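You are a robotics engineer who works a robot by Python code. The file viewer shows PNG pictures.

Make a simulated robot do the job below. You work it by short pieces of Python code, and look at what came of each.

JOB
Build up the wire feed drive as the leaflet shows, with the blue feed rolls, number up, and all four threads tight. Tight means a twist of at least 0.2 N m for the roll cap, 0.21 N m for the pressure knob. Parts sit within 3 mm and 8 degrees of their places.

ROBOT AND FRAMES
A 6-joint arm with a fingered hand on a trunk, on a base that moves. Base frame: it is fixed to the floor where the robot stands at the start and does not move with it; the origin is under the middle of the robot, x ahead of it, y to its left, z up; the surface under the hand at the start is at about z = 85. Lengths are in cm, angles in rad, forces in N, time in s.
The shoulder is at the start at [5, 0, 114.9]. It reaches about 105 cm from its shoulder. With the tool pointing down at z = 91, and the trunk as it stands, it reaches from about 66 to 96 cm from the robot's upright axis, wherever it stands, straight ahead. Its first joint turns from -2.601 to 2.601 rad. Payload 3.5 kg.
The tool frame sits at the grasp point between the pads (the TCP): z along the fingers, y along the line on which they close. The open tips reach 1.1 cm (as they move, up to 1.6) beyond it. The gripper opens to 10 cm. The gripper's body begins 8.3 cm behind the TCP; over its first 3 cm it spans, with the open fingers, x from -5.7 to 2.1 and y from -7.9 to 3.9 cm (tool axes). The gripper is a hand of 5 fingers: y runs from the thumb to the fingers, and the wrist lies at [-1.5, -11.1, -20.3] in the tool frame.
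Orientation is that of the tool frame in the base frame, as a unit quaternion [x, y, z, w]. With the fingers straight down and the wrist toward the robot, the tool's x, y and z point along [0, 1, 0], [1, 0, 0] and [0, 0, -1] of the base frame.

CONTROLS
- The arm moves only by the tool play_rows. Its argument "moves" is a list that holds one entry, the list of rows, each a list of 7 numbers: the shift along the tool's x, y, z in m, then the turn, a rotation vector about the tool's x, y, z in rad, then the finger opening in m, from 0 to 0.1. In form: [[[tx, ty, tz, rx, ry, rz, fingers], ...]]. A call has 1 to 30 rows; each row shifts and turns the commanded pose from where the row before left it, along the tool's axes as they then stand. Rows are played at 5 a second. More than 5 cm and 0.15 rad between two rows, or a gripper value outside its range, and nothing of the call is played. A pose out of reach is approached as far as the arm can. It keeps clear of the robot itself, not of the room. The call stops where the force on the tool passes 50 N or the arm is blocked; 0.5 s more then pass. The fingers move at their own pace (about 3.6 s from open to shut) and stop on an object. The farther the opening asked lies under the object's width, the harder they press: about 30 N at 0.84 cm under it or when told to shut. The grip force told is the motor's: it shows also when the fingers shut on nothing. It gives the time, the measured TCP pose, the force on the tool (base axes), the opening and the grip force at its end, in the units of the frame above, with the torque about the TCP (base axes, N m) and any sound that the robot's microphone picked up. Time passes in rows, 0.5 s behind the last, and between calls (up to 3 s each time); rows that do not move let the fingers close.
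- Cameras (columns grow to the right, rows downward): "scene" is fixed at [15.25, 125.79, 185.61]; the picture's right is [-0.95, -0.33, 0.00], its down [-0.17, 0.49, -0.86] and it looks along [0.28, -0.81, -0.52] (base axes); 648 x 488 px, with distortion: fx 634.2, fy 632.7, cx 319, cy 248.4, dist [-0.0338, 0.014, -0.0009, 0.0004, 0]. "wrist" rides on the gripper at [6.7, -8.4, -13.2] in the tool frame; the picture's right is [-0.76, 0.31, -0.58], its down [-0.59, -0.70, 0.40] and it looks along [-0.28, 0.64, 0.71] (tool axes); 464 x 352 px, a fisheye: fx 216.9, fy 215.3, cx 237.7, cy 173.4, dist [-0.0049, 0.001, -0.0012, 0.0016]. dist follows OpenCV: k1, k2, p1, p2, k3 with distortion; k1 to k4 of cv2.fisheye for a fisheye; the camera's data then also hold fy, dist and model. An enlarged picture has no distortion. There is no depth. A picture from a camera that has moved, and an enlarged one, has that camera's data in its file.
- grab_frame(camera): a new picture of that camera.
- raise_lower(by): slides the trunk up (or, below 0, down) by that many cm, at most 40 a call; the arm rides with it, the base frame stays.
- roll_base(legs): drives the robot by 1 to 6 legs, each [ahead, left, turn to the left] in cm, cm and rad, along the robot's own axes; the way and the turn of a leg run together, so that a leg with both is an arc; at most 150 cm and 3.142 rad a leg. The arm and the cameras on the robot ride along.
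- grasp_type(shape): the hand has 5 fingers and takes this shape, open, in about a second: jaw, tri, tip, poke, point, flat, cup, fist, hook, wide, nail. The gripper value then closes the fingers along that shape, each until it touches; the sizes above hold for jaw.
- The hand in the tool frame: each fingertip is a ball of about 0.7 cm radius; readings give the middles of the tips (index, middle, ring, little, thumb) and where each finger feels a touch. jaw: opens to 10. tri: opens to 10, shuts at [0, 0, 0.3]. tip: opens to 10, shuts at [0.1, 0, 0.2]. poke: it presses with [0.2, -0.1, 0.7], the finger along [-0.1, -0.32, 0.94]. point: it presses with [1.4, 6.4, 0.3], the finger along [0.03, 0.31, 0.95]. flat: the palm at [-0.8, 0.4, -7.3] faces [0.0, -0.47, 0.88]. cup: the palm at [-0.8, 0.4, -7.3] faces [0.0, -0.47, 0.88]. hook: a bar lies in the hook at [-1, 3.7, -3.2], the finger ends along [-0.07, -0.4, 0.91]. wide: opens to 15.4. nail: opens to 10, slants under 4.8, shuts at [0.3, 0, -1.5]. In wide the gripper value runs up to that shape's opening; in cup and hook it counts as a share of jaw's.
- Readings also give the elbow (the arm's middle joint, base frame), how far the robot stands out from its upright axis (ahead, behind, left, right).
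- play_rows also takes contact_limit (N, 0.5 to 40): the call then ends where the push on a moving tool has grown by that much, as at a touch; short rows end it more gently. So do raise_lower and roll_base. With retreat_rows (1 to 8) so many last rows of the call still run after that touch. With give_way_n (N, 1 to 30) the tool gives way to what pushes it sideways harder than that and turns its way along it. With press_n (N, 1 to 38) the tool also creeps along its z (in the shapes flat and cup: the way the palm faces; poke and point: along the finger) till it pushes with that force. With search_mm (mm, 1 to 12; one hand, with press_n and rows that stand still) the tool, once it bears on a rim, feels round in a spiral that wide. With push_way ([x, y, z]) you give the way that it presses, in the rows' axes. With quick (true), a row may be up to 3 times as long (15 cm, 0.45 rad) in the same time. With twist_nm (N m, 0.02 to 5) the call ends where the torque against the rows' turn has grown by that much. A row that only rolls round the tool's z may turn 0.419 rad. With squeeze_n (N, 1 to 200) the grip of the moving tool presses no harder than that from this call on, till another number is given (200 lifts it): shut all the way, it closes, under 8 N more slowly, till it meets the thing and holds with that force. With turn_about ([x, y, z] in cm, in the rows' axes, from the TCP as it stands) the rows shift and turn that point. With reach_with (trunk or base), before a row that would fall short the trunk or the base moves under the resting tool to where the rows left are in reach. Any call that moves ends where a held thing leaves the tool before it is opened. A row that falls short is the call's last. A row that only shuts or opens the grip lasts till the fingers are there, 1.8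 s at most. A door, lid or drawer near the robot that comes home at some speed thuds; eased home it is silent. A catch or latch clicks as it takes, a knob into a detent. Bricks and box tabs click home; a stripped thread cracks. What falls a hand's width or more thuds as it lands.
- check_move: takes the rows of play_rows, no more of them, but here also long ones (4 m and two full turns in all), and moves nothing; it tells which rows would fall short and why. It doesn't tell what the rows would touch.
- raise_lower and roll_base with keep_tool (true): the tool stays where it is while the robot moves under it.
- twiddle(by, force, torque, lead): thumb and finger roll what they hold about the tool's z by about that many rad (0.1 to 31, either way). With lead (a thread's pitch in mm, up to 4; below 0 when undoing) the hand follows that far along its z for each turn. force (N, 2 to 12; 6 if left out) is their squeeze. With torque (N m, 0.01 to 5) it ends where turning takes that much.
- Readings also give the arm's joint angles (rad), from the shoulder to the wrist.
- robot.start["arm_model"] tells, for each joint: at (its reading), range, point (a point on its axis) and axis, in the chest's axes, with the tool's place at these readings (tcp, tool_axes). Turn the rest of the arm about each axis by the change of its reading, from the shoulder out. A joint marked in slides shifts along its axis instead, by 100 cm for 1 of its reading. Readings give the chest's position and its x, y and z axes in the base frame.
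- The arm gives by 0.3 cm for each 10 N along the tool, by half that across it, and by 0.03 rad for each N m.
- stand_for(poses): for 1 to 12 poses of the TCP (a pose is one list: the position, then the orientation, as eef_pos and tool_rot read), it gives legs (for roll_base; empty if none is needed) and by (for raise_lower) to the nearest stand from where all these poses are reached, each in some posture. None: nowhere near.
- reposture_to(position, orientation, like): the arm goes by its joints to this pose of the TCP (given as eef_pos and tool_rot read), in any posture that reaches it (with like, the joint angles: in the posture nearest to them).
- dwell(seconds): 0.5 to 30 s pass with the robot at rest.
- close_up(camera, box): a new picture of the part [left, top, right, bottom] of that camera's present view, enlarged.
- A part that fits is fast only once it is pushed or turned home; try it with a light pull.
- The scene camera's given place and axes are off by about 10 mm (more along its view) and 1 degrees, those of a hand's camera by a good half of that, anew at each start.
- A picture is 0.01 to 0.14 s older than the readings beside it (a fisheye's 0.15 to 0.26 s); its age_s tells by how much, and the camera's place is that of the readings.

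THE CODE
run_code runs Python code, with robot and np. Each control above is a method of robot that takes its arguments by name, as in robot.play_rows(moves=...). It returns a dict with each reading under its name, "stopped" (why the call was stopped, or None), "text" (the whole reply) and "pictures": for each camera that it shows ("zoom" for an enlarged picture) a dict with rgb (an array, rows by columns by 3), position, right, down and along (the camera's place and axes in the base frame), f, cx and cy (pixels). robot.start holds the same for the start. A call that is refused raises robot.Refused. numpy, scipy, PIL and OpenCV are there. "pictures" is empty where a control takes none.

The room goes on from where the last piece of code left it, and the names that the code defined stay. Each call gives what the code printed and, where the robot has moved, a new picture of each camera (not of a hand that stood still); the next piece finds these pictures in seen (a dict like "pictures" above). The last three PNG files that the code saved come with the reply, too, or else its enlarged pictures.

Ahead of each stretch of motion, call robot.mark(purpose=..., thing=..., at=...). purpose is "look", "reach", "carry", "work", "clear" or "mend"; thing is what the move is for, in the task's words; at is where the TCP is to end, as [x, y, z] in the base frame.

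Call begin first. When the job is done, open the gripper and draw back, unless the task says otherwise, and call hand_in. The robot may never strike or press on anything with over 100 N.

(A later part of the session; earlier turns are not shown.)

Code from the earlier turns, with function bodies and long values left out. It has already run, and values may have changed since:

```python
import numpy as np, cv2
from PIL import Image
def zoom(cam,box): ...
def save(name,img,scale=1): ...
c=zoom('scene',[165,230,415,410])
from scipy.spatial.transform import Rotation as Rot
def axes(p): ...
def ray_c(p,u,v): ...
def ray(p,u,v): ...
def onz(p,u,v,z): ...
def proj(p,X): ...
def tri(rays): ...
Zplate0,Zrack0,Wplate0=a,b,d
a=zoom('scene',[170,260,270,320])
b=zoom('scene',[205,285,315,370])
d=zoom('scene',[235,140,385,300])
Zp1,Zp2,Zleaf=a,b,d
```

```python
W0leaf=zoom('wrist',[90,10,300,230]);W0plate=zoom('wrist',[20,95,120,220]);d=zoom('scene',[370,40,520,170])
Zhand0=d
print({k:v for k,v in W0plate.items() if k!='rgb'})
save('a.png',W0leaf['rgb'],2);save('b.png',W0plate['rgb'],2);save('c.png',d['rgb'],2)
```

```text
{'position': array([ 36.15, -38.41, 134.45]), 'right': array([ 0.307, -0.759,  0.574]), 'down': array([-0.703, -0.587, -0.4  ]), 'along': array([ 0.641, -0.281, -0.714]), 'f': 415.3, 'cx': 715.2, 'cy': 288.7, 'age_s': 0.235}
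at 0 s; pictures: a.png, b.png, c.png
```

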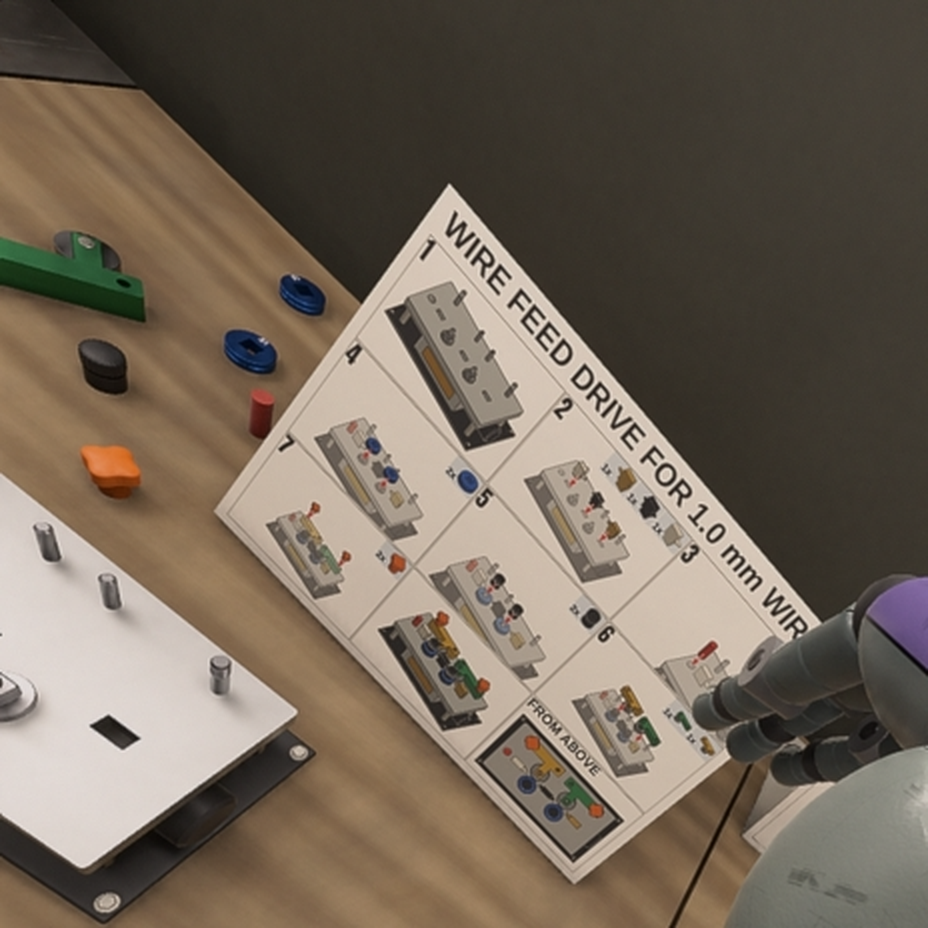

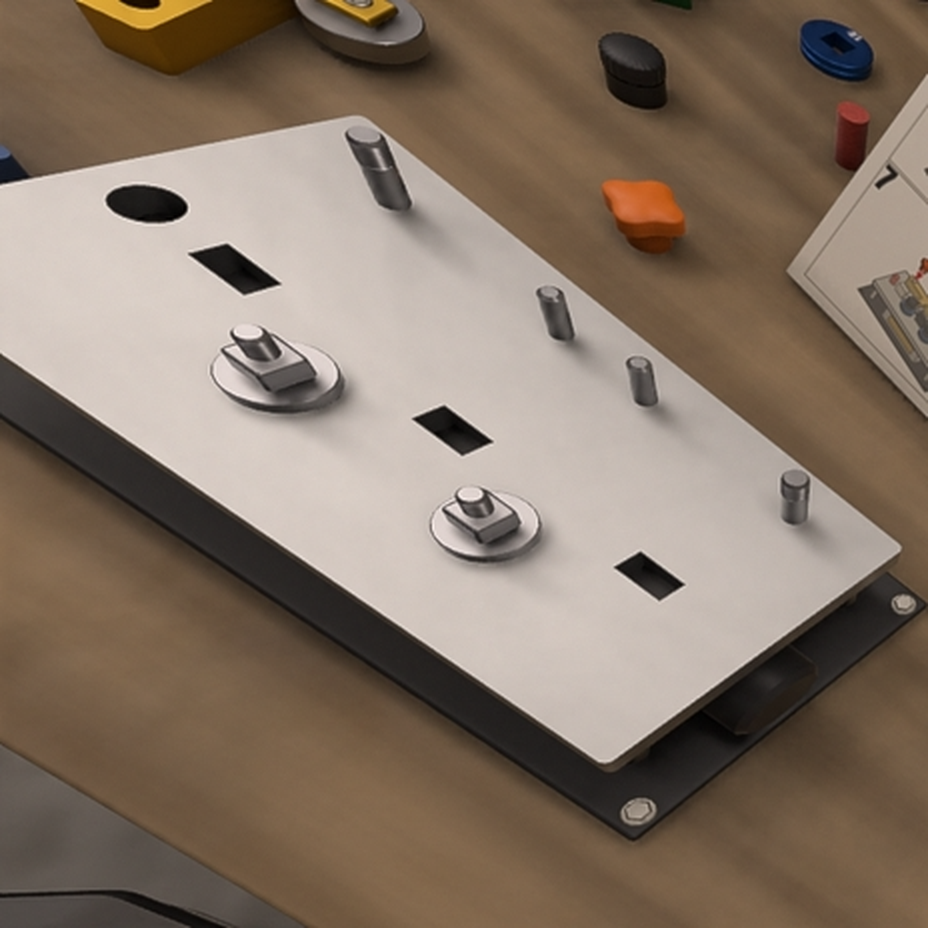

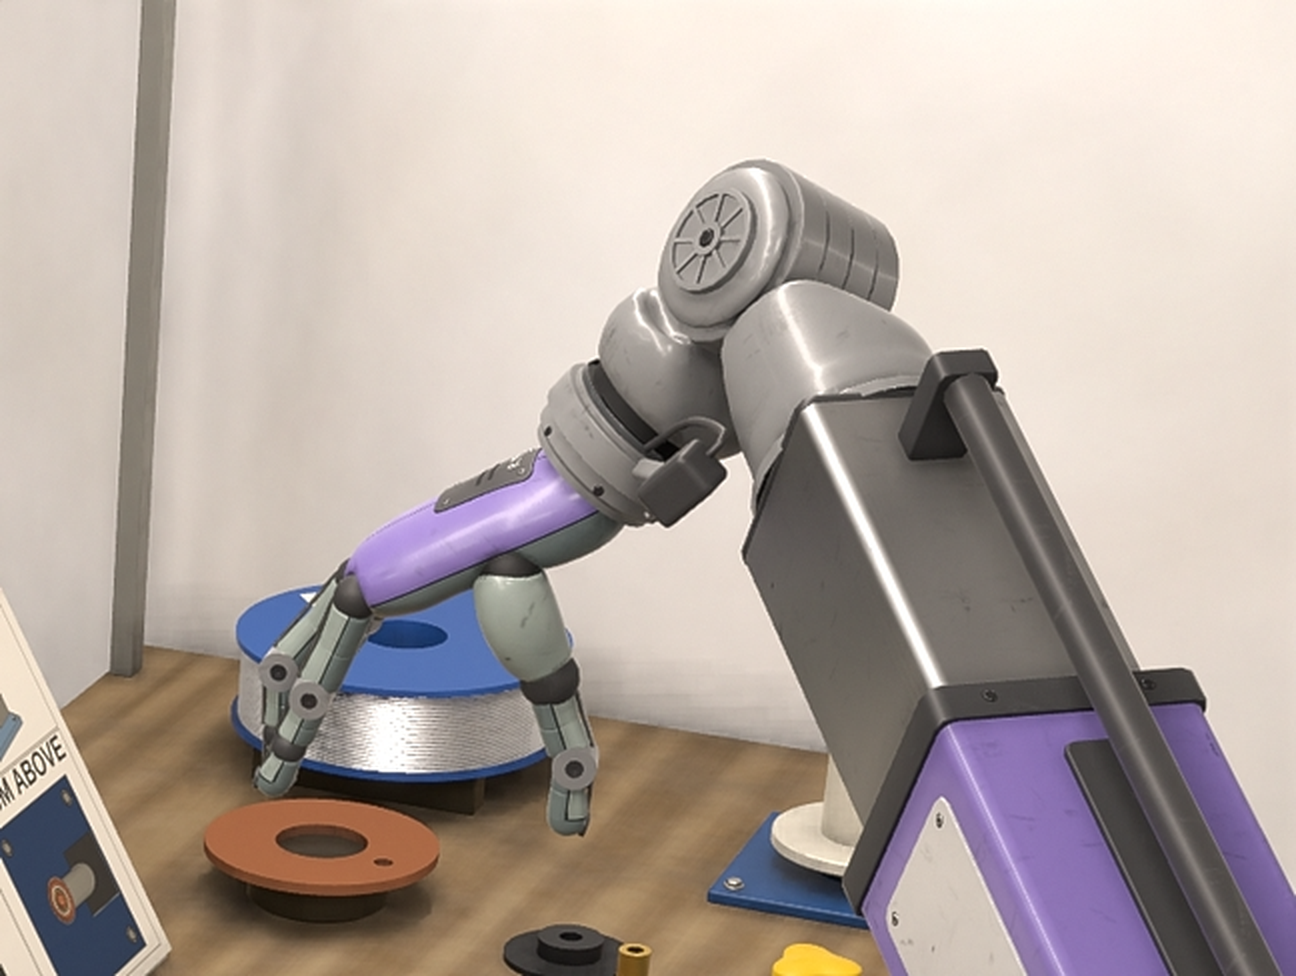

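```python
from scipy.optimize import least_squares
OBS=[]  # (cam, viewid, pic, name, u, v, sigma_px)
def add(cam,vid,p,d,s=2,sig=0.7):
    q={k:v for k,v in p.items() if k!='rgb'}
    for n,(u,v) in d.items(): OBS.append((cam,vid,q,n,(u+.5)/s-.5,(v+.5)/s-.5,sig))
add('scene','s',Zplate0,dict(hole=(509,607),s1a=(526,560),s1b=(562,567),s1c=(594,526),s1d=(558,518),s2d=(684,358),s2c=(719,365),s2a=(654,395),s3d=(801,208),s3c=(836,215),s3a=(773,242),
  st1=(351,396),pv1=(470,285),pv2=(531,213),st2=(639,62),sh1=(703,382),sh2=(817,236),bolt1=(198,763),bolt2=(684,907),bolt3=(1067,354)))
add('wrist','w0',W0plate,dict(hole=(146,204),s1a=(224,243),s1b=(188,254),s1c=(245,295),s1d=(281,284),s2a=(444,405),s2b=(412,419),s2c=(463,455),s2d=(494,441),s3a=(641,551),s3b=(614,568),s3c=(660,601),s3d=(685,583),
  st1=(364,135),pv1=(549,292),pv2=(638,363),st2=(796,478),sh1=(248,331),sh2=(472,494),bolt3=(638,810)))
add('scene','s',Zleaf,dict(lTL=(289,343),lBL=(569,922),lBR=(1007,565)),sig=1.5)
add('wrist','w0',W0leaf,dict(lTL=(449,183),lBL=(215,513),lBR=(575,884),cap2t=(102,354),knob2t=(110,463),pint=(262,397),blue2t=(251,347),blue1t=(302,291),gh1=(123,283),gbolt=(86,241)),sig=1)
add('scene','s',Zp1,dict(pint=(1145,390),blue2t=(745,591),blue1t=(202,578)))
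add('scene','s',Zp2,dict(cap2t=(699,246),knob2t=(1114,134),gh1=(316,317),gbolt=(202,393)))
st=robot.start
def pose(r): return np.array(r['eef_pos'],float),Rot.from_quat(r['tool_rot']).as_matrix()
P,R=pose(st)
KNOWN={'f0i':(P+R@np.array(st['fingertips'][0]),0.2),'f0t':(P+R@np.array(st['fingertips'][4]),0.2)}
add('scene','s',Zhand0,dict(f0i=(277,776),f0t=(568,815)),sig=1.5)
ZEQ=[['hole','s1a','s1b','s1c','s1d','s2a','s2b','s2c','s2d','s3a','s3b','s3c','s3d'],['st1','st2'],['pv1','pv2'],['sh1','sh2'],['bolt1','bolt2','bolt3','bolt4'],['blue1t','blue2t']]
CAL={'scene':np.zeros(6),'wrist':np.zeros(6)};VD={};LM={}
def corr(p,cam,vid=None,cal=None,vd=None):
    d=(CAL[cam] if cal is None else cal); A=axes(p)
    q=dict(p); pos=np.array(p['position'],float)+A@d[:3]; B=A@Rot.from_rotvec(d[3:]).as_matrix()
    e=vd if vd is not None else VD.get(vid)
    if e is not None: pos=pos+e[:3];B=Rot.from_rotvec(e[3:]).as_matrix()@B
    q['position']=pos;q['right'],q['down'],q['along']=B.T
    return q
def BA(verbose=True,vs=(0.05,0.002)):
    names=sorted({o[3] for o in OBS}); vids=sorted({o[1] for o in OBS if o[0]=='wrist'})
    for n in names:
        if n not in LM:
            os_=[o for o in OBS if o[3]==n]
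            if n in KNOWN: LM[n]=KNOWN[n][0].copy()
            elif len({o[1] for o in os_})>1: LM[n]=tri([ray(corr(o[2],o[0]),o[4],o[5]) for o in os_])[0]
            else: o=os_[0];LM[n]=onz(corr(o[2],o[0]),o[4],o[5],88)
    x0=np.concatenate([CAL['scene'],CAL['wrist']]+[VD.get(v,np.zeros(6)) for v in vids]+[LM[n] for n in names])
    no=12+6*len(vids); ni={n:i for i,n in enumerate(names)}
    A=np.array([axes(o[2]) for o in OBS]);O=np.array([o[2]['position'] for o in OBS],float);D=np.array([ray_c(o[2],o[4],o[5]) for o in OBS])
    W=np.array([o[2]['f']/o[6]/(1 if o[2].get('model') else ray_c(o[2],o[4],o[5])[2]) for o in OBS]);ci=np.array([0 if o[0]=='scene' else 1 for o in OBS]);vi=np.array([vids.index(o[1]) if o[0]=='wrist' else len(vids) for o in OBS]);li=np.array([ni[o[3]] for o in OBS])
    L0=x0[no:].copy()
    def res(x,parts=False):
        C=x[:12].reshape(2,6);V=np.vstack([x[12:no].reshape(-1,6),np.zeros(6)]);L=x[no:].reshape(-1,3)
        pos=O+np.einsum('nij,nj->ni',A,C[ci,:3])+V[vi,:3]
        B=Rot.from_rotvec(V[:,3:]).as_matrix()[vi]@A@Rot.from_rotvec(C[:,3:]).as_matrix()[ci]
        d=np.einsum('nij,nj->ni',B,D);e=L[li]-pos;e/=np.linalg.norm(e,axis=1)[:,None]
        r=(e-d)*W[:,None]
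        if parts: return np.linalg.norm(r,axis=1)
        out=[r.ravel(),C[0]/np.array([.7,.7,1.5,.012,.012,.012]),C[1]/np.array([.4,.4,.7,.007,.007,.007]),(V[:-1]/np.array([vs[0]]*3+[vs[1]]*3)).ravel(),(x[no:]-L0)/100]
        for n,(X,s) in KNOWN.items():
            if n in ni: out.append((L[ni[n]]-X)/s)
        for g in ZEQ:
            z=np.array([L[ni[n],2] for n in g if n in ni])
            if len(z)>1: out.append((z-z.mean())/0.01)
        return np.concatenate(out)
    s=least_squares(res,x0,loss='soft_l1',f_scale=2,x_scale='jac')
    x=s.x;CAL['scene']=x[:6];CAL['wrist']=x[6:12]
    for i,v in enumerate(vids): VD[v]=x[12+6*i:18+6*i]
    for n in names: LM[n]=x[no+3*ni[n]:no+3*ni[n]+3]
    sd=np.sqrt(np.diag(np.linalg.pinv(s.jac.T@s.jac)))
    rr=res(x,True)
    if verbose:
        print('scene',CAL['scene'],sd[:6]);print('wrist',CAL['wrist'],sd[6:12])
        for v in vids: print(v,np.round(VD[v],4))
        print('rms',np.sqrt((rr**2).mean()),[(o[1],o[3],round(r_,1)) for o,r_ in zip(OBS,rr) if r_>2.5])
    return {n:sd[no+3*ni[n]:no+3*ni[n]+3] for n in names}
sd=BA()
for n in LM: print(n,LM[n],sd[n])
```

```text
scene [ 0.188 -0.477 -0.763  0.015  0.003 -0.003] [0.624 0.595 1.445 0.004 0.003 0.005]
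wrist [ 0.037 -0.242  0.702  0.003  0.     0.005] [0.315 0.321 0.361 0.005 0.006 0.004]
w0 [ 0.005  0.001 -0.001  0.    -0.    -0.   ]
rms 0.3133391410944298 []
blue1t [96.855  0.59  86.201] [0.634 0.606 0.569]
blue2t [85.637 -2.816 86.201] [0.528 0.569 0.569]
bolt1 [59.33  -1.966 85.909] [0.4   0.536 0.486]
bolt2 [45.853 -0.295 85.909] [0.349 0.513 0.486]
bolt3 [ 42.352 -28.47   85.909] [0.288 0.484 0.486]
cap2t [73.494 -0.548 87.723] [0.449 0.554 0.515]
f0i [ 49.986 -44.324 121.273] [0.161 0.194 0.163]
f0t [ 38.77  -44.976 120.896] [0.158 0.194 0.16 ]
gbolt [81.968  8.359 87.62 ] [0.524 0.599 0.539]
gh1 [80.961  4.557 87.388] [0.51  0.584 0.537]
hole [51.557 -3.547 91.581] [0.326 0.501 0.435]
knob2t [65.862 -7.963 87.822] [0.39  0.523 0.497]
lBL [ 68.938 -13.156  85.592] [0.423 0.529 0.537]
lBR [ 58.838 -53.983  85.339] [0.378 0.715 0.633]
lTL [ 83.368 -16.577 111.668] [0.449 0.516 0.379]
pint [78.868 -8.97  89.007] [0.467 0.546 0.516]
pv1 [ 55.813 -13.781  94.208] [0.309 0.48  0.418]
pv2 [ 55.314 -17.775  94.209] [0.3   0.476 0.418]
s1a [51.765 -5.704 91.58 ] [0.322 0.495 0.435]
s1b [50.789 -5.671 91.582] [0.319 0.494 0.435]
s1c [50.539 -7.708 91.582] [0.314 0.489 0.435]
s1d [51.532 -7.787 91.581] [0.317 0.49  0.435]
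s2a [ 50.75  -14.166  91.581] [0.302 0.478 0.435]
s2b [ 49.702 -14.085  91.582] [0.304 0.477 0.435]
s2c [ 49.492 -16.105  91.583] [0.295 0.475 0.435]
s2d [ 50.497 -16.19   91.58 ] [0.298 0.476 0.435]
s3a [ 49.717 -22.619  91.582] [0.285 0.474 0.435]
s3b [ 48.625 -22.516  91.582] [0.287 0.472 0.435]
s3c [ 48.417 -24.553  91.583] [0.279 0.474 0.435]
s3d [ 49.454 -24.612  91.582] [0.281 0.475 0.435]
sh1 [ 48.633 -10.898  94.451] [0.293 0.478 0.408]
sh2 [ 47.639 -18.846  94.449] [0.276 0.467 0.408]
st1 [56.747 -6.422 95.027] [0.323 0.496 0.413]
st2 [ 54.412 -25.207  95.025] [0.284 0.475 0.413]
at 0 s; pictures: none, as the robot has not moved
```

```python
from scipy.spatial.transform import Slerp
from scipy.interpolate import PchipInterpolator
def Ryaw(deg):
    a=np.radians(deg); y=np.array([np.cos(a),np.sin(a),0]);z=np.array([0,0,-1.]);return np.array([np.cross(y,z),y,z]).T
def yawof(R): return np.degrees(np.arctan2(R[1,1],R[0,1]))
LAST=robot.start
def show(r):
    P,R=pose(r)
    print('t',r['time_s'],'P',P,'yaw %.1f'%yawof(R),'z',R[:,2],'F',r['wrist_force'],'T',r['wrist_torque'],'w',r['grip_width'],'gf',r['grip_force'],'stop',r['stopped'])
def keep(r,full=False):
    global LAST
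    LAST=r
    if full: print(r['text'])
    else: show(r)
    return r
GRIP=10.0
def rows_from(poses,grips,P0,R0):
    rows=[];P,R=P0,R0
    for (Q,S),g in zip(poses,grips):
        rows.append([float(x) for x in list(R.T@(Q-P)/100)+list(Rot.from_matrix(R.T@S).as_rotvec())+[g/100]]);P,R=Q,S
    return rows
def plan(wps,grip=None,v=3.5,w=0.12,blend=2.0,start=None,gfrac=0.0):
    """wps: list of (pos,R or None); rounded corners, eased ends"""
    P0,R0=pose(LAST) if start is None else start
    Ps=[P0];Rs=[R0]
    for p,r in wps: Ps.append(np.array(p,float));Rs.append(Rs[-1] if r is None else r)
    cost=[max(np.linalg.norm(Ps[i+1]-Ps[i])/v,Rot.from_matrix(Rs[i].T@Rs[i+1]).magnitude()/w,1e-3) for i in range(len(Ps)-1)]
    T=np.concatenate([[0],np.cumsum(cost)]);sl=Slerp(T,Rot.from_matrix(Rs));Ps=np.array(Ps)
    def at(t):
        h=min(blend/v,t,T[-1]-t);ts=np.clip(t+np.linspace(-h,h,15),0,T[-1])
        return np.array([np.interp(ts,T,Ps[:,k]).mean() for k in range(3)]),sl(ts).mean().as_matrix()
    n=int(np.ceil(T[-1]+1.5)) if T[-1]>0.5 else 1
    sp=np.array([min(1,(i+.8)/2.4,(n-i-.3)/2.6) for i in range(n)]);ts=np.cumsum(sp)/sp.sum()*T[-1];ts[-1]=T[-1]
    poses=[at(t) for t in ts]
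    g=GRIP if grip is None else grip
    return rows_from(poses,[g if (i+1)/n>gfrac else GRIP for i in range(n)],P0,R0),poses
def play(rows,full=False,**kw):
    global GRIP
    for i in range(0,len(rows),30):
        r=robot.play_rows(moves=[rows[i:i+30]],**kw);GRIP=rows[i:i+30][-1][6]*100
        keep(r,full)
        if r['stopped']: break
    return r
def go(wps,grip=None,v=3.5,w=0.12,blend=2.0,gfrac=0.0,full=False,**kw):
    rows,_=plan(wps,grip,v,w,blend,gfrac=gfrac);return play(rows,full,**kw)
WR=np.array([-1.5,-11.13,-20.29])
def reach(P,R,sh): return np.linalg.norm(np.array(P)+R@WR-np.array(sh))
def Z(p,u,v,z,cam='scene',vid=None,s=2): return onz(corr(p,cam,vid),(u+.5)/s-.5,(v+.5)/s-.5,z)
print('rack bottom',Z(Zrack0,492,955,85.0),Z(Zrack0,297,888,85.0),Z(Zrack0,1035,193,85))
for z in (86.2,86.4,86.6): print(z,Z(Zrack0,490,881,z))
for z in (86.4,): print('white base',Z(Zrack0,683,504,z))
for z in (88.6,88.8,89): print('white top corner',z,Z(Zrack0,683,386,z))
for n,q in dict(brass=[(433,617),(499,633),(572,533),(509,516)],white=[(618,369),(684,386),(752,289),(690,272)],black=[(794,136),(858,151),(920,65),(859,49)]).items():
    X=np.array([Z(Zrack0,u,v,88.8) for u,v in q]);print(n,X.mean(0),np.linalg.norm(X[0]-X[1]),np.linalg.norm(X[1]-X[2]))
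print('cap1',Z(Zleaf,309,615,87.7))
d=LM['st1']-LM['st2'];print('plate yaw',np.degrees(np.arctan2(-d[0],d[1])))
for P in ([51.5,7,88.3],[51.15,-6.7,93.5],[78.9,-9,88.3],[52.4,13.5,95],[51.5,0,100]): print(P,reach(P,Ryaw(-7),[-10,0,114.9]))
```

```text
rack bottom [51.428 25.789 85.   ] [54.991 25.377 85.   ] [48.706  4.014 85.   ]
86.2 [51.604 25.383 86.2  ]
86.4 [51.53  25.584 86.4  ]
86.6 [51.457 25.785 86.6  ]
white base [51.525 15.791 86.4  ]
white top corner 88.6 [51.695 15.335 88.6  ]
white top corner 88.8 [51.62  15.562 88.8  ]
white top corner 89 [51.545 15.788 89.   ]
brass [52.898 21.087 88.8  ] 1.1596418536517832 2.744402184771925
white [52.053 14.108 88.8  ] 1.2107463322598608 2.845232906217322
black [51.18   7.115 88.8  ] 1.201542598261885 2.7234362321289463
cap1 [ 90.668 -32.457  87.7  ]
plate yaw -7.086641086821685
[51.5, 7, 88.3] 51.127962622338266
[51.15, -6.7, 93.5] 50.39777852165877
[78.9, -9, 88.3] 78.45935516444958
[52.4, 13.5, 95] 52.88884069841508
[51.5, 0, 100] 50.55846467216243
at 0 s; pictures: none, as the robot has not moved
```

```python
YAW=-7.1
robot.mark(purpose='reach',thing='white wire guide',at=[52.0,14.3,88.6])
keep(robot.roll_base(legs=[[-15,0,0]]),True)
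keep(robot.grasp_type(shape='tri'),True)
rows,poses=plan([([48,-17,107],Ryaw(YAW))],grip=3.2)
print(robot.check_move(moves=[rows])['text'])
print([round(reach(p,r,[-10,0,114.9]),1) for p,r in poses])
```

```text
time_s: 1.4
eef_pos: [29.87, -44.94, 121.17]
tool_rot: [0.708, 0.707, 0.0, -0.002]
wrist_force: [-0.5, 0.1, 0.6]
wrist_torque: [-0.02, -0.01, 0.01]
grip_width: 10.0
grip_force: 0.0
shape: jaw
fingertips: [[0.66, 5.49, -0.08], [-1.08, 5.71, 0.42], [-2.78, 5.63, 0.03], [-4.35, 5.31, -2.09], [-0.02, -5.75, 0.28]]
joint angles: [1.021, 2.026, 0.0, 0.126, 0.541, -1.639, -0.874]
elbow: [13.94, -38.89, 137.36]
trunk travel left (down, up): [-64.4, 6.6]
robot x, y, heading: [-14.96, 0.2, -0.0]
stands out: [51.8, 33.2, 31.0, 51.7]
chest position: [-14.79, -0.09, 114.9]
chest axes: [[1.0, 0.0001, -0.001], [-0.0001, 1.0, 0.0005], [0.001, -0.0005, 1.0]]
time_s: 2.3
eef_pos: [29.7, -44.95, 121.18]
tool_rot: [0.708, 0.707, 0.0, 0.0]
wrist_force: [0.1, 0.2, -0.6]
wrist_torque: [0.0, -0.02, 0.02]
grip_width: 9.98
grip_force: 0.0
shape: tri
fingertips: [[0.79, 5.52, 0.05], [-0.91, 5.78, 0.38], [-2.39, -1.5, -3.58], [-3.56, -1.4, -4.2], [-0.02, -5.75, 0.28]]
joint angles: [1.021, 2.026, 0.0, 0.126, 0.541, -1.641, -0.874]
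elbow: [13.94, -38.89, 137.36]
trunk travel left (down, up): [-64.4, 6.6]
robot x, y, heading: [-14.96, 0.2, -0.0]
stands out: [51.6, 33.2, 31.0, 51.7]
chest position: [-14.81, -0.06, 114.93]
chest axes: [[1.0, 0.0001, -0.0001], [-0.0001, 1.0, 0.0004], [0.0001, -0.0004, 1.0]]
every row is in reach
fingertips at the last pose, as now bent (base frame): [[53.5, -16.8, 107.1], [53.5, -18.5, 106.7], [46.2, -19.1, 110.7], [46.1, -20.2, 111.4], [42.2, -16.2, 106.8]]
[np.float64(60.0), np.float64(58.6), np.float64(56.8), np.float64(55.3), np.float64(54.0), np.float64(52.9), np.float64(52.1), np.float64(51.5), np.float64(51.2), np.float64(51.1), np.float64(51.2), np.float64(51.3)]
at 2 s; pictures: scene, wrist
```

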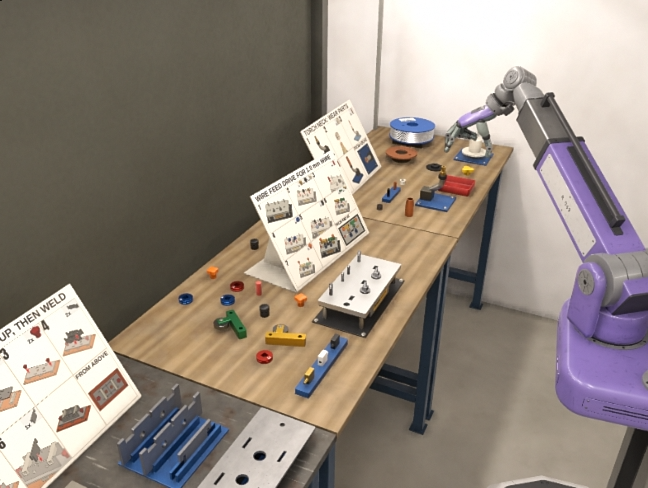

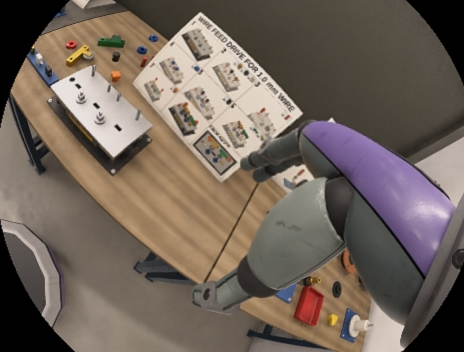

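```python
def zat(cam,X,half,wide=None):
    if wide is None: wide=robot.grab_frame(camera=cam)['pictures'][cam] if cam=='wrist' else robot.start['pictures']['scene']
    q=corr(wide,cam);u,v=proj(q,X);h=half*wide['f']/np.linalg.norm(np.array(X)-q['position'])
    H,W=wide['rgb'].shape[:2];a=4/3 if cam=='scene' else 1
    return zoom(cam,[max(0,u-h*a),max(0,v-h),min(W,u+h*a),min(H,v+h)])
def draw(name,p,cam,pts=None,vid=None,s=2,lines=(),gamma=1.0):
    im=np.array(Image.fromarray(p['rgb']).resize((p['rgb'].shape[1]*s,p['rgb'].shape[0]*s),Image.LANCZOS))
    if gamma!=1: im=(255*(im/255.)**gamma).astype(np.uint8)
    q=corr(p,cam,vid)
    for n,X in (pts or {}).items():
        if (np.array(X)-q['position'])@q['along']<1: continue
        u,v=(proj(q,X)+.5)*s-.5
        if 0<u<im.shape[1] and 0<v<im.shape[0]:
            cv2.circle(im,(int(round(u*16)),int(round(v*16))),32,(255,0,255),-1,cv2.LINE_AA,4);cv2.putText(im,n,(int(u)+5,int(v)-5),0,0.45,(255,0,255),1,cv2.LINE_AA)
    for L in lines:
        uv=(proj(q,np.array(L))+.5)*s-.5
        cv2.polylines(im,[np.round(uv*16).astype(np.int32)],False,(0,255,255),1,cv2.LINE_AA,4)
    Image.fromarray(im).save(name)
W1=zat('wrist',[52,-12,91],15)
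play(rows)
W2a=zat('wrist',[52,-9,92],8);W2b=zat('wrist',[51,-20,92],8)
draw('a.png',W1,'wrist',LM);draw('b.png',W2a,'wrist',LM);draw('c.png',W2b,'wrist',LM)
```

```text
t 5.9 P [ 48.01 -16.94 107.22] yaw -7.0 z [-0.001 -0.001 -1.   ] F [0.8, 0.2, 0.0] T [0.01, 0.0, 0.02] w 3.32 gf 0.1 stop None
at 6 s; pictures: scene, wrist, a.png, b.png, c.png
```

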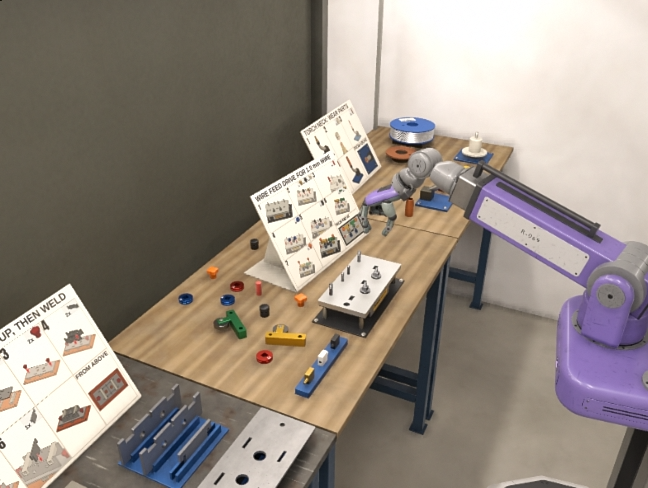

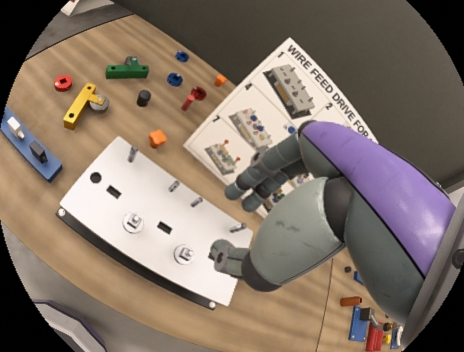

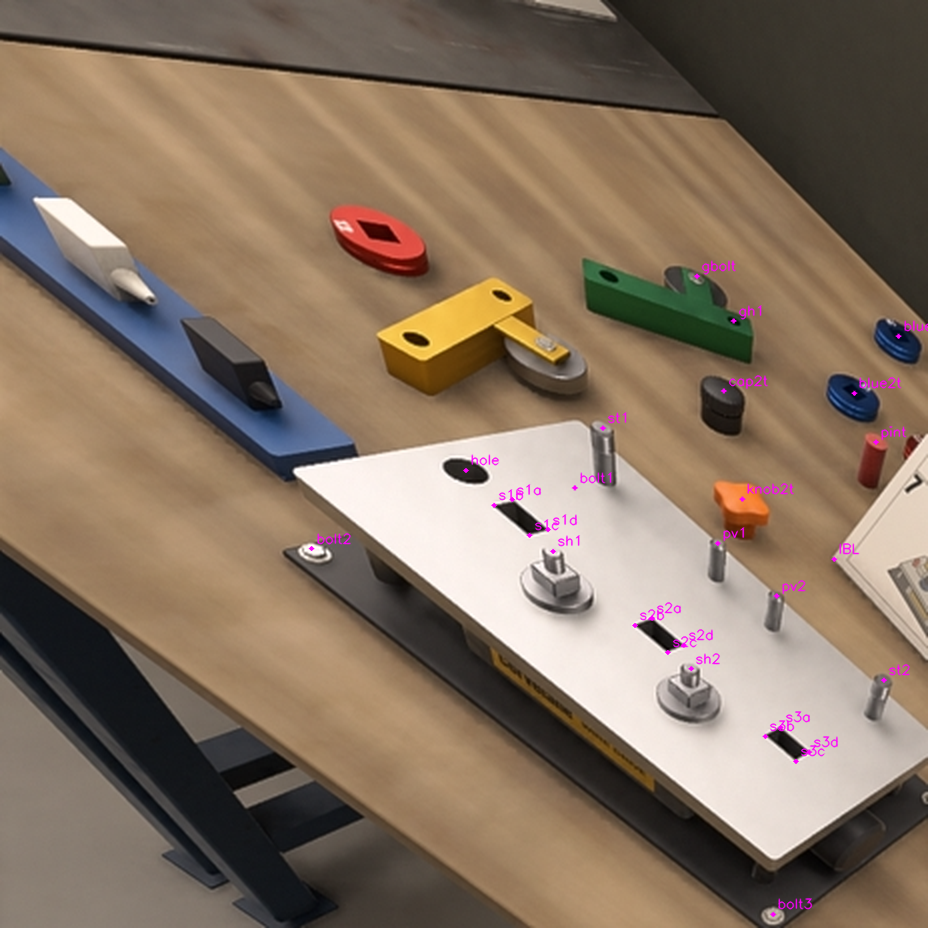

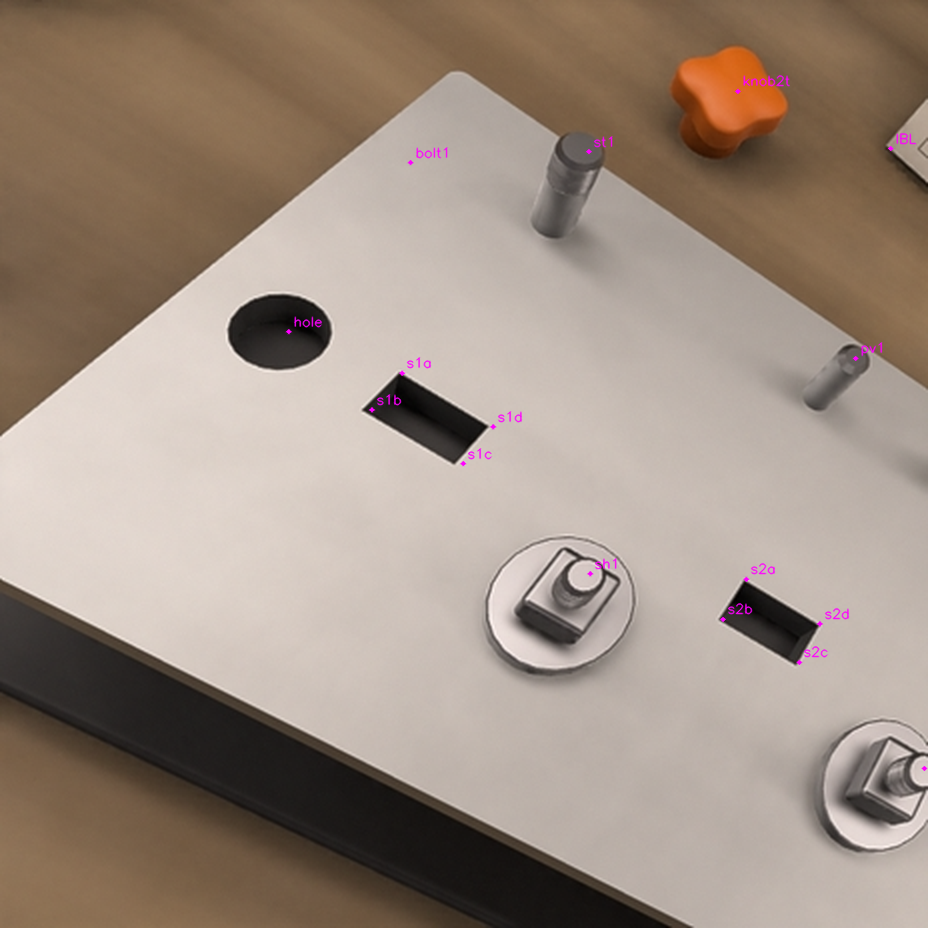

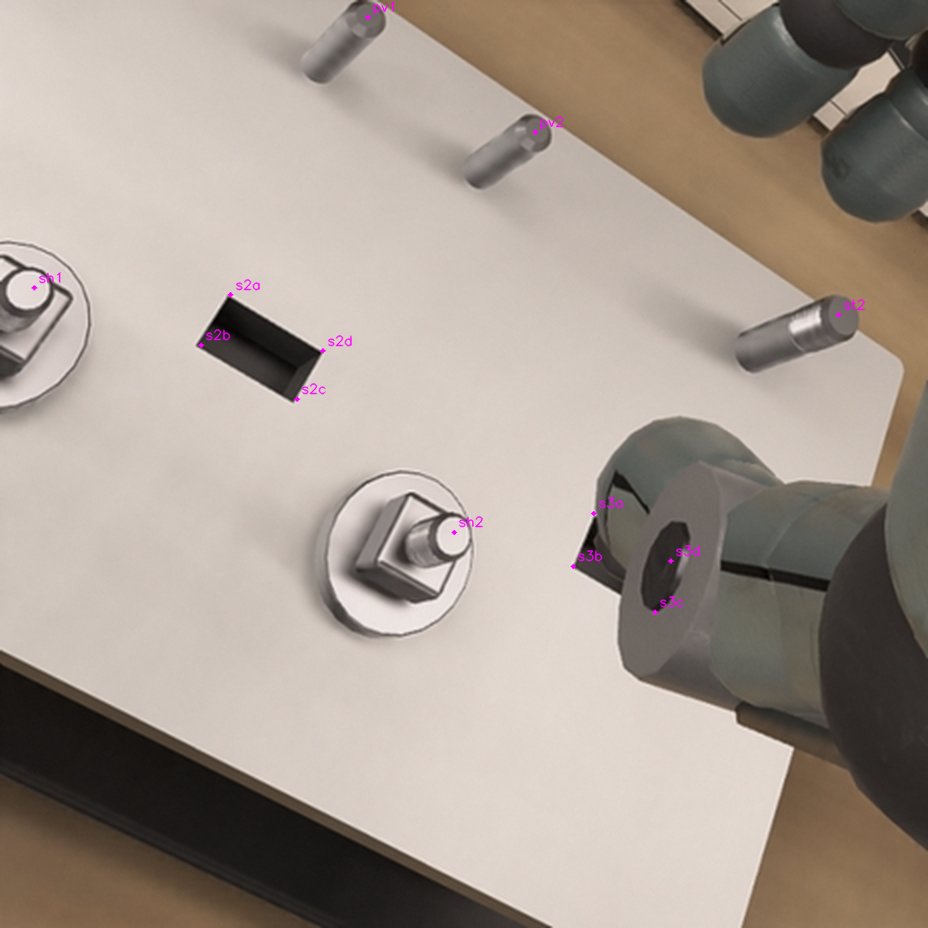

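```python
add('wrist','w1',W1,dict(hole=(466,471),bolt2=(314,550),bolt3=(772,914),st1=(601,429),sh1=(553,553),sh2=(691,670),st2=(882,681),yh1=(501,296),yh2=(416,339),ybolt=(546,341),gh2=(608,276),gh1=(733,320),red2t=(378,232)))
add('wrist','w2',W2a,dict(hole=(280,331),s1a=(400,373),s1b=(361,409),s1c=(454,464),s1d=(489,426),s2a=(746,580),s2b=(718,619),s2c=(796,665),s2d=(821,625),st1=(580,151),pv1=(854,356),sh1=(585,575),knob2t=(733,89)))
add('wrist','w2',W2b,dict(pv2=(536,129),st2=(841,315),sh2=(453,536),s3b=(573,568)))
add('scene','s',Zp2,dict(gh2=(429,494),yh1=(767,567),yh2=(1104,588),ybolt=(880,470),red2t=(700,803)))
sd=BA()
W2c=zat('wrist',[72,4,87],14);W2d=zat('wrist',[88,-5,87],10);S2=zat('scene',pose(LAST)[0]+[-2,0,3],7)
P,R=pose(LAST);ft={str(i):P+R@np.array(f) for i,f in enumerate(LAST['fingertips'])};print(LAST['fingertips'])
draw('a.png',W2c,'wrist',None,'w2');draw('b.png',W2d,'wrist',None,'w2');draw('c.png',S2,'scene',ft)
```

```text
scene [ 0.212 -0.179 -0.796  0.017  0.003 -0.001] [0.562 0.447 0.782 0.003 0.003 0.003]
wrist [ 0.039 -0.28   0.767  0.006 -0.003  0.007] [0.279 0.279 0.336 0.004 0.003 0.003]
w0 [-0.007  0.006 -0.005  0.    -0.     0.001]
w1 [ 0.007 -0.001  0.016 -0.    -0.     0.001]
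w2 [ 0.004 -0.004 -0.011  0.001 -0.    -0.001]
rms 0.5230542431273569 []
[[0.89, 2.3, 0.38], [-0.91, 2.29, 0.3], [-2.35, -1.67, -4.14], [-3.3, -1.59, -4.85], [-0.02, -2.42, 0.26]]
at 6 s; pictures: a.png, b.png, c.png
```

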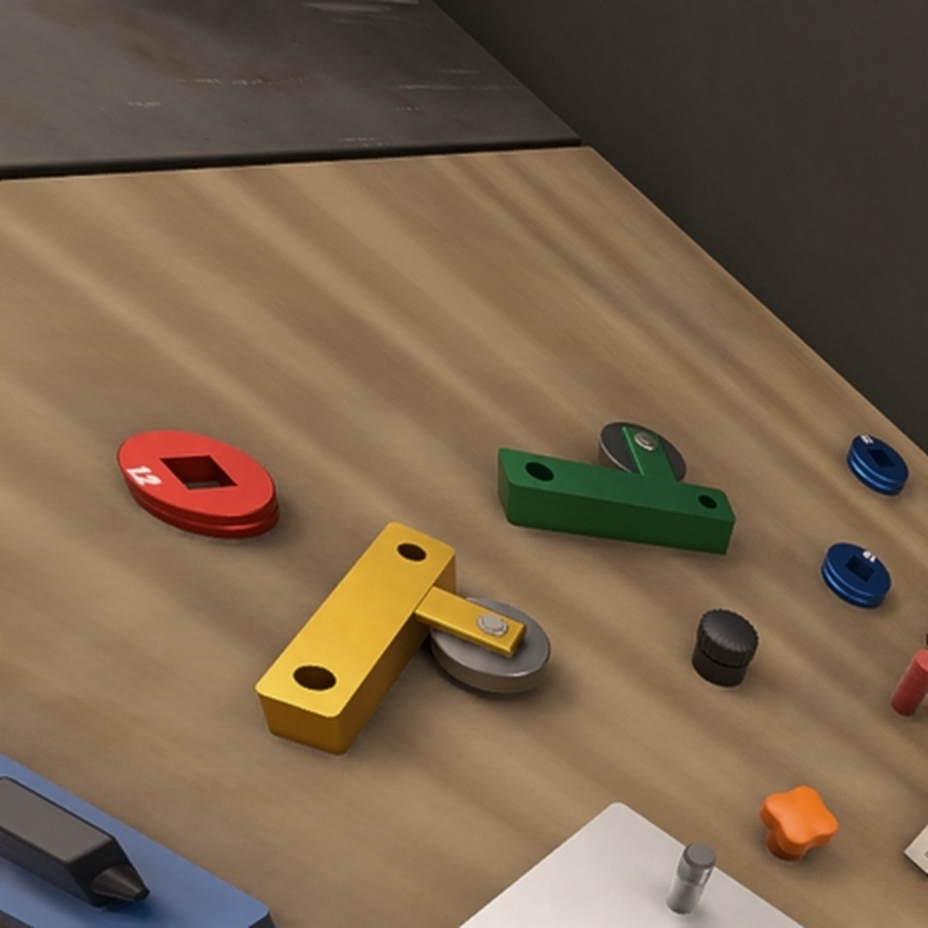

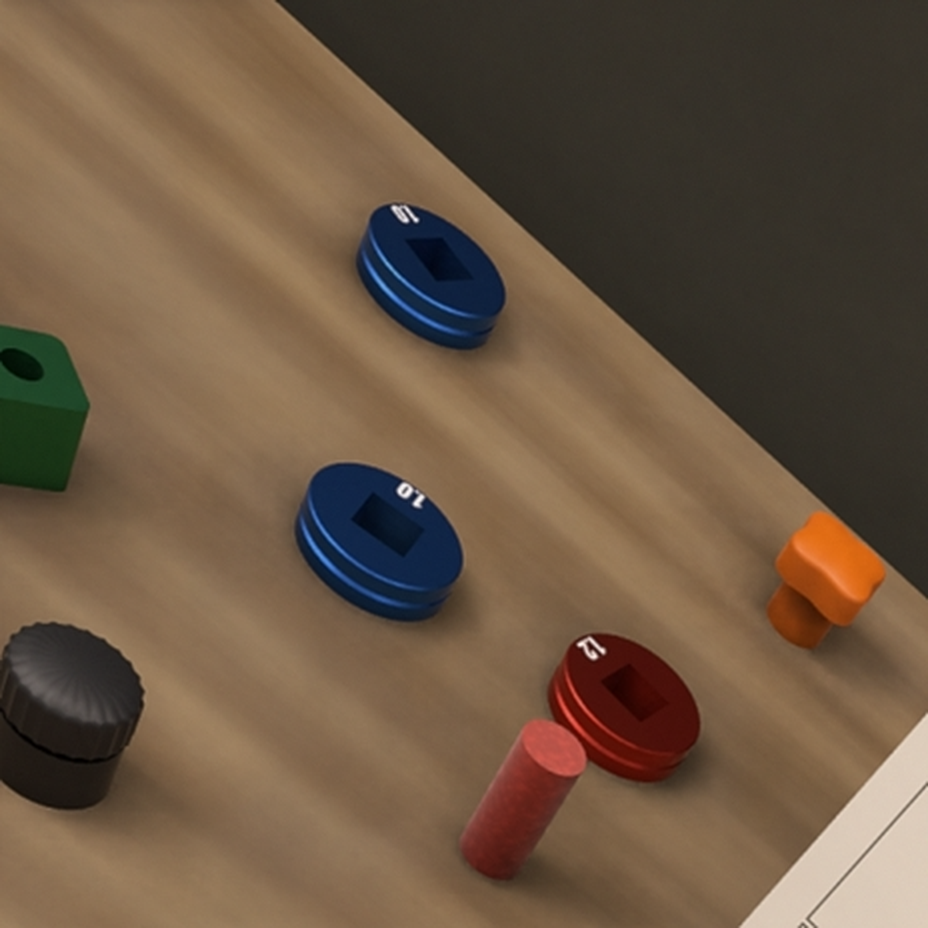

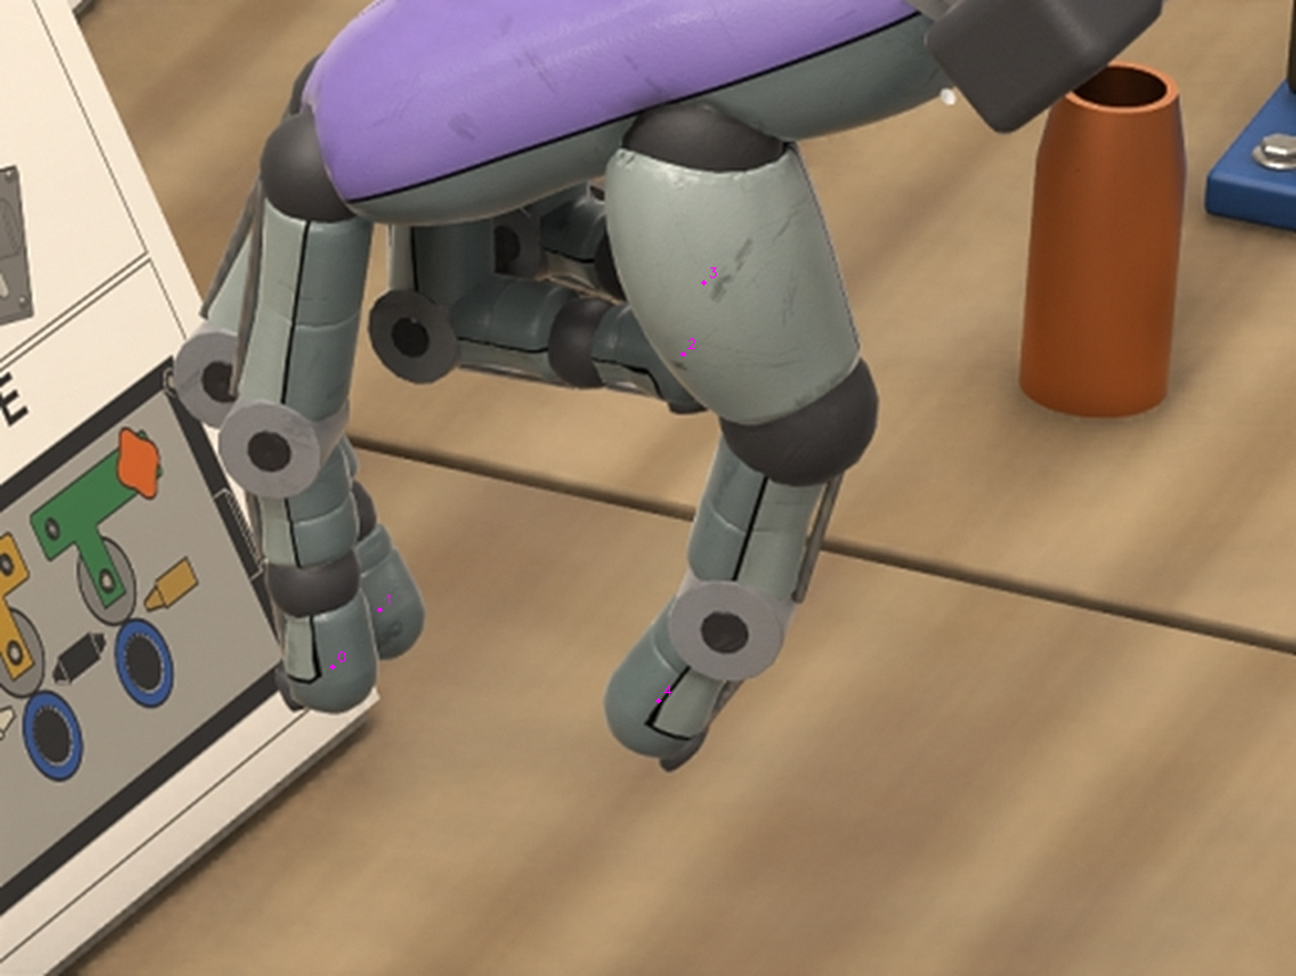

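```python
add('wrist','w2',W2c,dict(yh1=(411,552),yh2=(314,678),ybolt=(493,623),gh2=(539,470),gh1=(707,501),gbolt=(646,439),red2t=(198,472)))
add('wrist','w2',W2d,dict(blue1t=(439,259),blue2t=(387,524),pint=(555,748),cap2t=(72,677),knob1t=(836,556),red1t=(635,692),b1a=(405,238),b1b=(441,238),b1c=(473,279),b1d=(438,281),b2a=(351,519),b2b=(372,492),b2c=(424,528),b2d=(405,557)))
add('scene','s',Zp1,dict(knob1t=(553,217),red1t=(867,417),b1a=(210,551),b1b=(248,579),b1c=(194,605),b1d=(155,577)) if False else dict(knob1t=(553,217),red1t=(867,417)))
OBS[:]=[o for o in OBS if not(o[3][0]=='b' and o[3][1] in '12')]
for k,n in (('0','f2i'),('1','f2m'),('4','f2t')): KNOWN[n]=(ft[k],0.05)
add('scene','s',S2,dict(f2i=(331,667),f2m=(379,614),f2t=(657,705)),sig=1.5)
add('wrist','w2',W2b,dict(f2i=(762,78),f2m=(880,163),f2t=(680,499)),sig=2)
sd=BA()
for n in LM: print(n,LM[n],sd.get(n))
GT=dict(brass=[(433,617),(499,633),(572,533),(509,516)],white=[(618,369),(684,386),(752,289),(690,272)],black=[(794,136),(858,151),(920,65),(859,49)])
zt=LM['hole'][2]-91.58+89
for n,q in GT.items(): print(n,np.mean([Z(Zrack0,u,v,zt) for u,v in q],0))
X=np.mean([Z(Zrack0,u,v,zt) for u,v in GT['white']],0)
go([(X+[0,-2,7],Ryaw(YAW)),(X+[0,0,4],None)])
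W3=zat('wrist',X+[0,0,1],4.5);W3b=zat('wrist',[53,21,88],4);W3c=zat('wrist',[66,10,87],8)
draw('a.png',W3,'wrist',dict(w=X));draw('b.png',W3b,'wrist');draw('c.png',W3c,'wrist',LM)
```

```text
scene [ 0.29  -0.076 -0.126  0.018  0.003 -0.002] [0.489 0.339 0.508 0.002 0.003 0.002]
wrist [ 0.398 -0.014  1.177  0.006 -0.005  0.007] [0.075 0.081 0.1   0.003 0.003 0.002]
w0 [-0.012  0.002 -0.008 -0.     0.     0.001]
w1 [ 0.005 -0.007  0.015 -0.    -0.     0.001]
w2 [ 0.012 -0.001 -0.006  0.001 -0.    -0.001]
rms 0.5965447830603234 []
blue1t [96.832  0.316 86.263] [0.178 0.162 0.166]
blue2t [85.621 -3.039 86.264] [0.14  0.137 0.164]
bolt1 [59.422 -2.284 85.85 ] [0.105 0.137 0.096]
bolt2 [45.975 -0.596 85.85 ] [0.088 0.113 0.096]
bolt3 [ 42.485 -28.754  85.851] [0.096 0.087 0.095]
cap2t [73.452 -0.751 87.716] [0.112 0.118 0.125]
f0i [ 49.997 -44.323 121.275] [0.121 0.189 0.128]
f0t [ 38.807 -44.967 120.887] [0.118 0.191 0.129]
gbolt [81.941  8.131 87.662] [0.137 0.153 0.143]
gh1 [80.947  4.333 87.441] [0.131 0.142 0.14 ]
hole [51.653 -3.821 91.51 ] [0.071 0.088 0.078]
knob2t [65.897 -8.182 87.836] [0.095 0.101 0.115]
lBL [ 68.982 -13.417  85.595] [0.158 0.167 0.194]
lBR [ 58.876 -54.059  85.469] [0.211 0.26  0.288]
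lTL [ 83.413 -16.925 111.559] [0.173 0.17  0.164]
pint [78.929 -9.291 88.994] [0.123 0.116 0.137]
pv1 [ 55.922 -14.085  94.146] [0.067 0.076 0.082]
pv2 [ 55.44  -18.087  94.147] [0.067 0.073 0.082]
s1a [51.883 -6.042 91.508] [0.07  0.085 0.078]
s1b [50.876 -5.913 91.511] [0.069 0.085 0.078]
s1c [50.622 -7.966 91.511] [0.069 0.081 0.078]
s1d [51.644 -8.091 91.509] [0.069 0.081 0.078]
s2a [ 50.865 -14.5    91.508] [0.069 0.076 0.078]
s2b [ 49.815 -14.344  91.509] [0.071 0.076 0.078]
s2c [ 49.579 -16.399  91.51 ] [0.069 0.074 0.078]
s2d [ 50.614 -16.538  91.508] [0.069 0.076 0.078]
s3a [ 49.831 -22.931  91.51 ] [0.076 0.083 0.078]
s3b [ 48.744 -22.798  91.509] [0.074 0.076 0.078]
s3c [ 48.535 -24.866  91.51 ] [0.078 0.083 0.078]
s3d [ 49.57  -24.925  91.51 ] [0.079 0.083 0.078]
sh1 [ 48.738 -11.215  94.349] [0.062 0.074 0.074]
sh2 [ 47.745 -19.176  94.347] [0.063 0.069 0.074]
st1 [56.805 -6.693 94.946] [0.067 0.083 0.079]
st2 [ 54.508 -25.512  94.944] [0.07  0.077 0.079]
gh2 [75.625  9.586 87.433] [0.122 0.144 0.128]
red2t [66.315 16.111 86.224] [0.113 0.149 0.116]
ybolt [66.354  5.685 87.618] [0.101 0.125 0.112]
yh1 [67.484  9.512 87.392] [0.106 0.134 0.114]
yh2 [60.218  7.765 87.385] [0.095 0.124 0.104]
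f2i [ 50.4   -16.351 106.856] [0.038 0.042 0.042]
f2m [ 50.16  -18.118 106.907] [0.038 0.042 0.041]
f2t [ 45.616 -16.649 106.956] [0.037 0.042 0.042]
knob1t [ 95.139 -12.966  87.877] [0.177 0.15  0.183]
red1t [ 86.146 -10.167  86.21 ] [0.149 0.134 0.162]
brass [52.898 21.009 88.93 ]
white [52.062 14.046 88.93 ]
black [51.198  7.068 88.93 ]
t 8.9 P [51.99 13.9  92.94] yaw -7.0 z [-0.001 -0.001 -1.   ] F [0.9, 0.5, 0.1] T [-0.01, -0.04, 0.0] w 3.32 gf 0.1 stop None
at 9 s; pictures: scene, wrist, a.png, b.png, c.png
```

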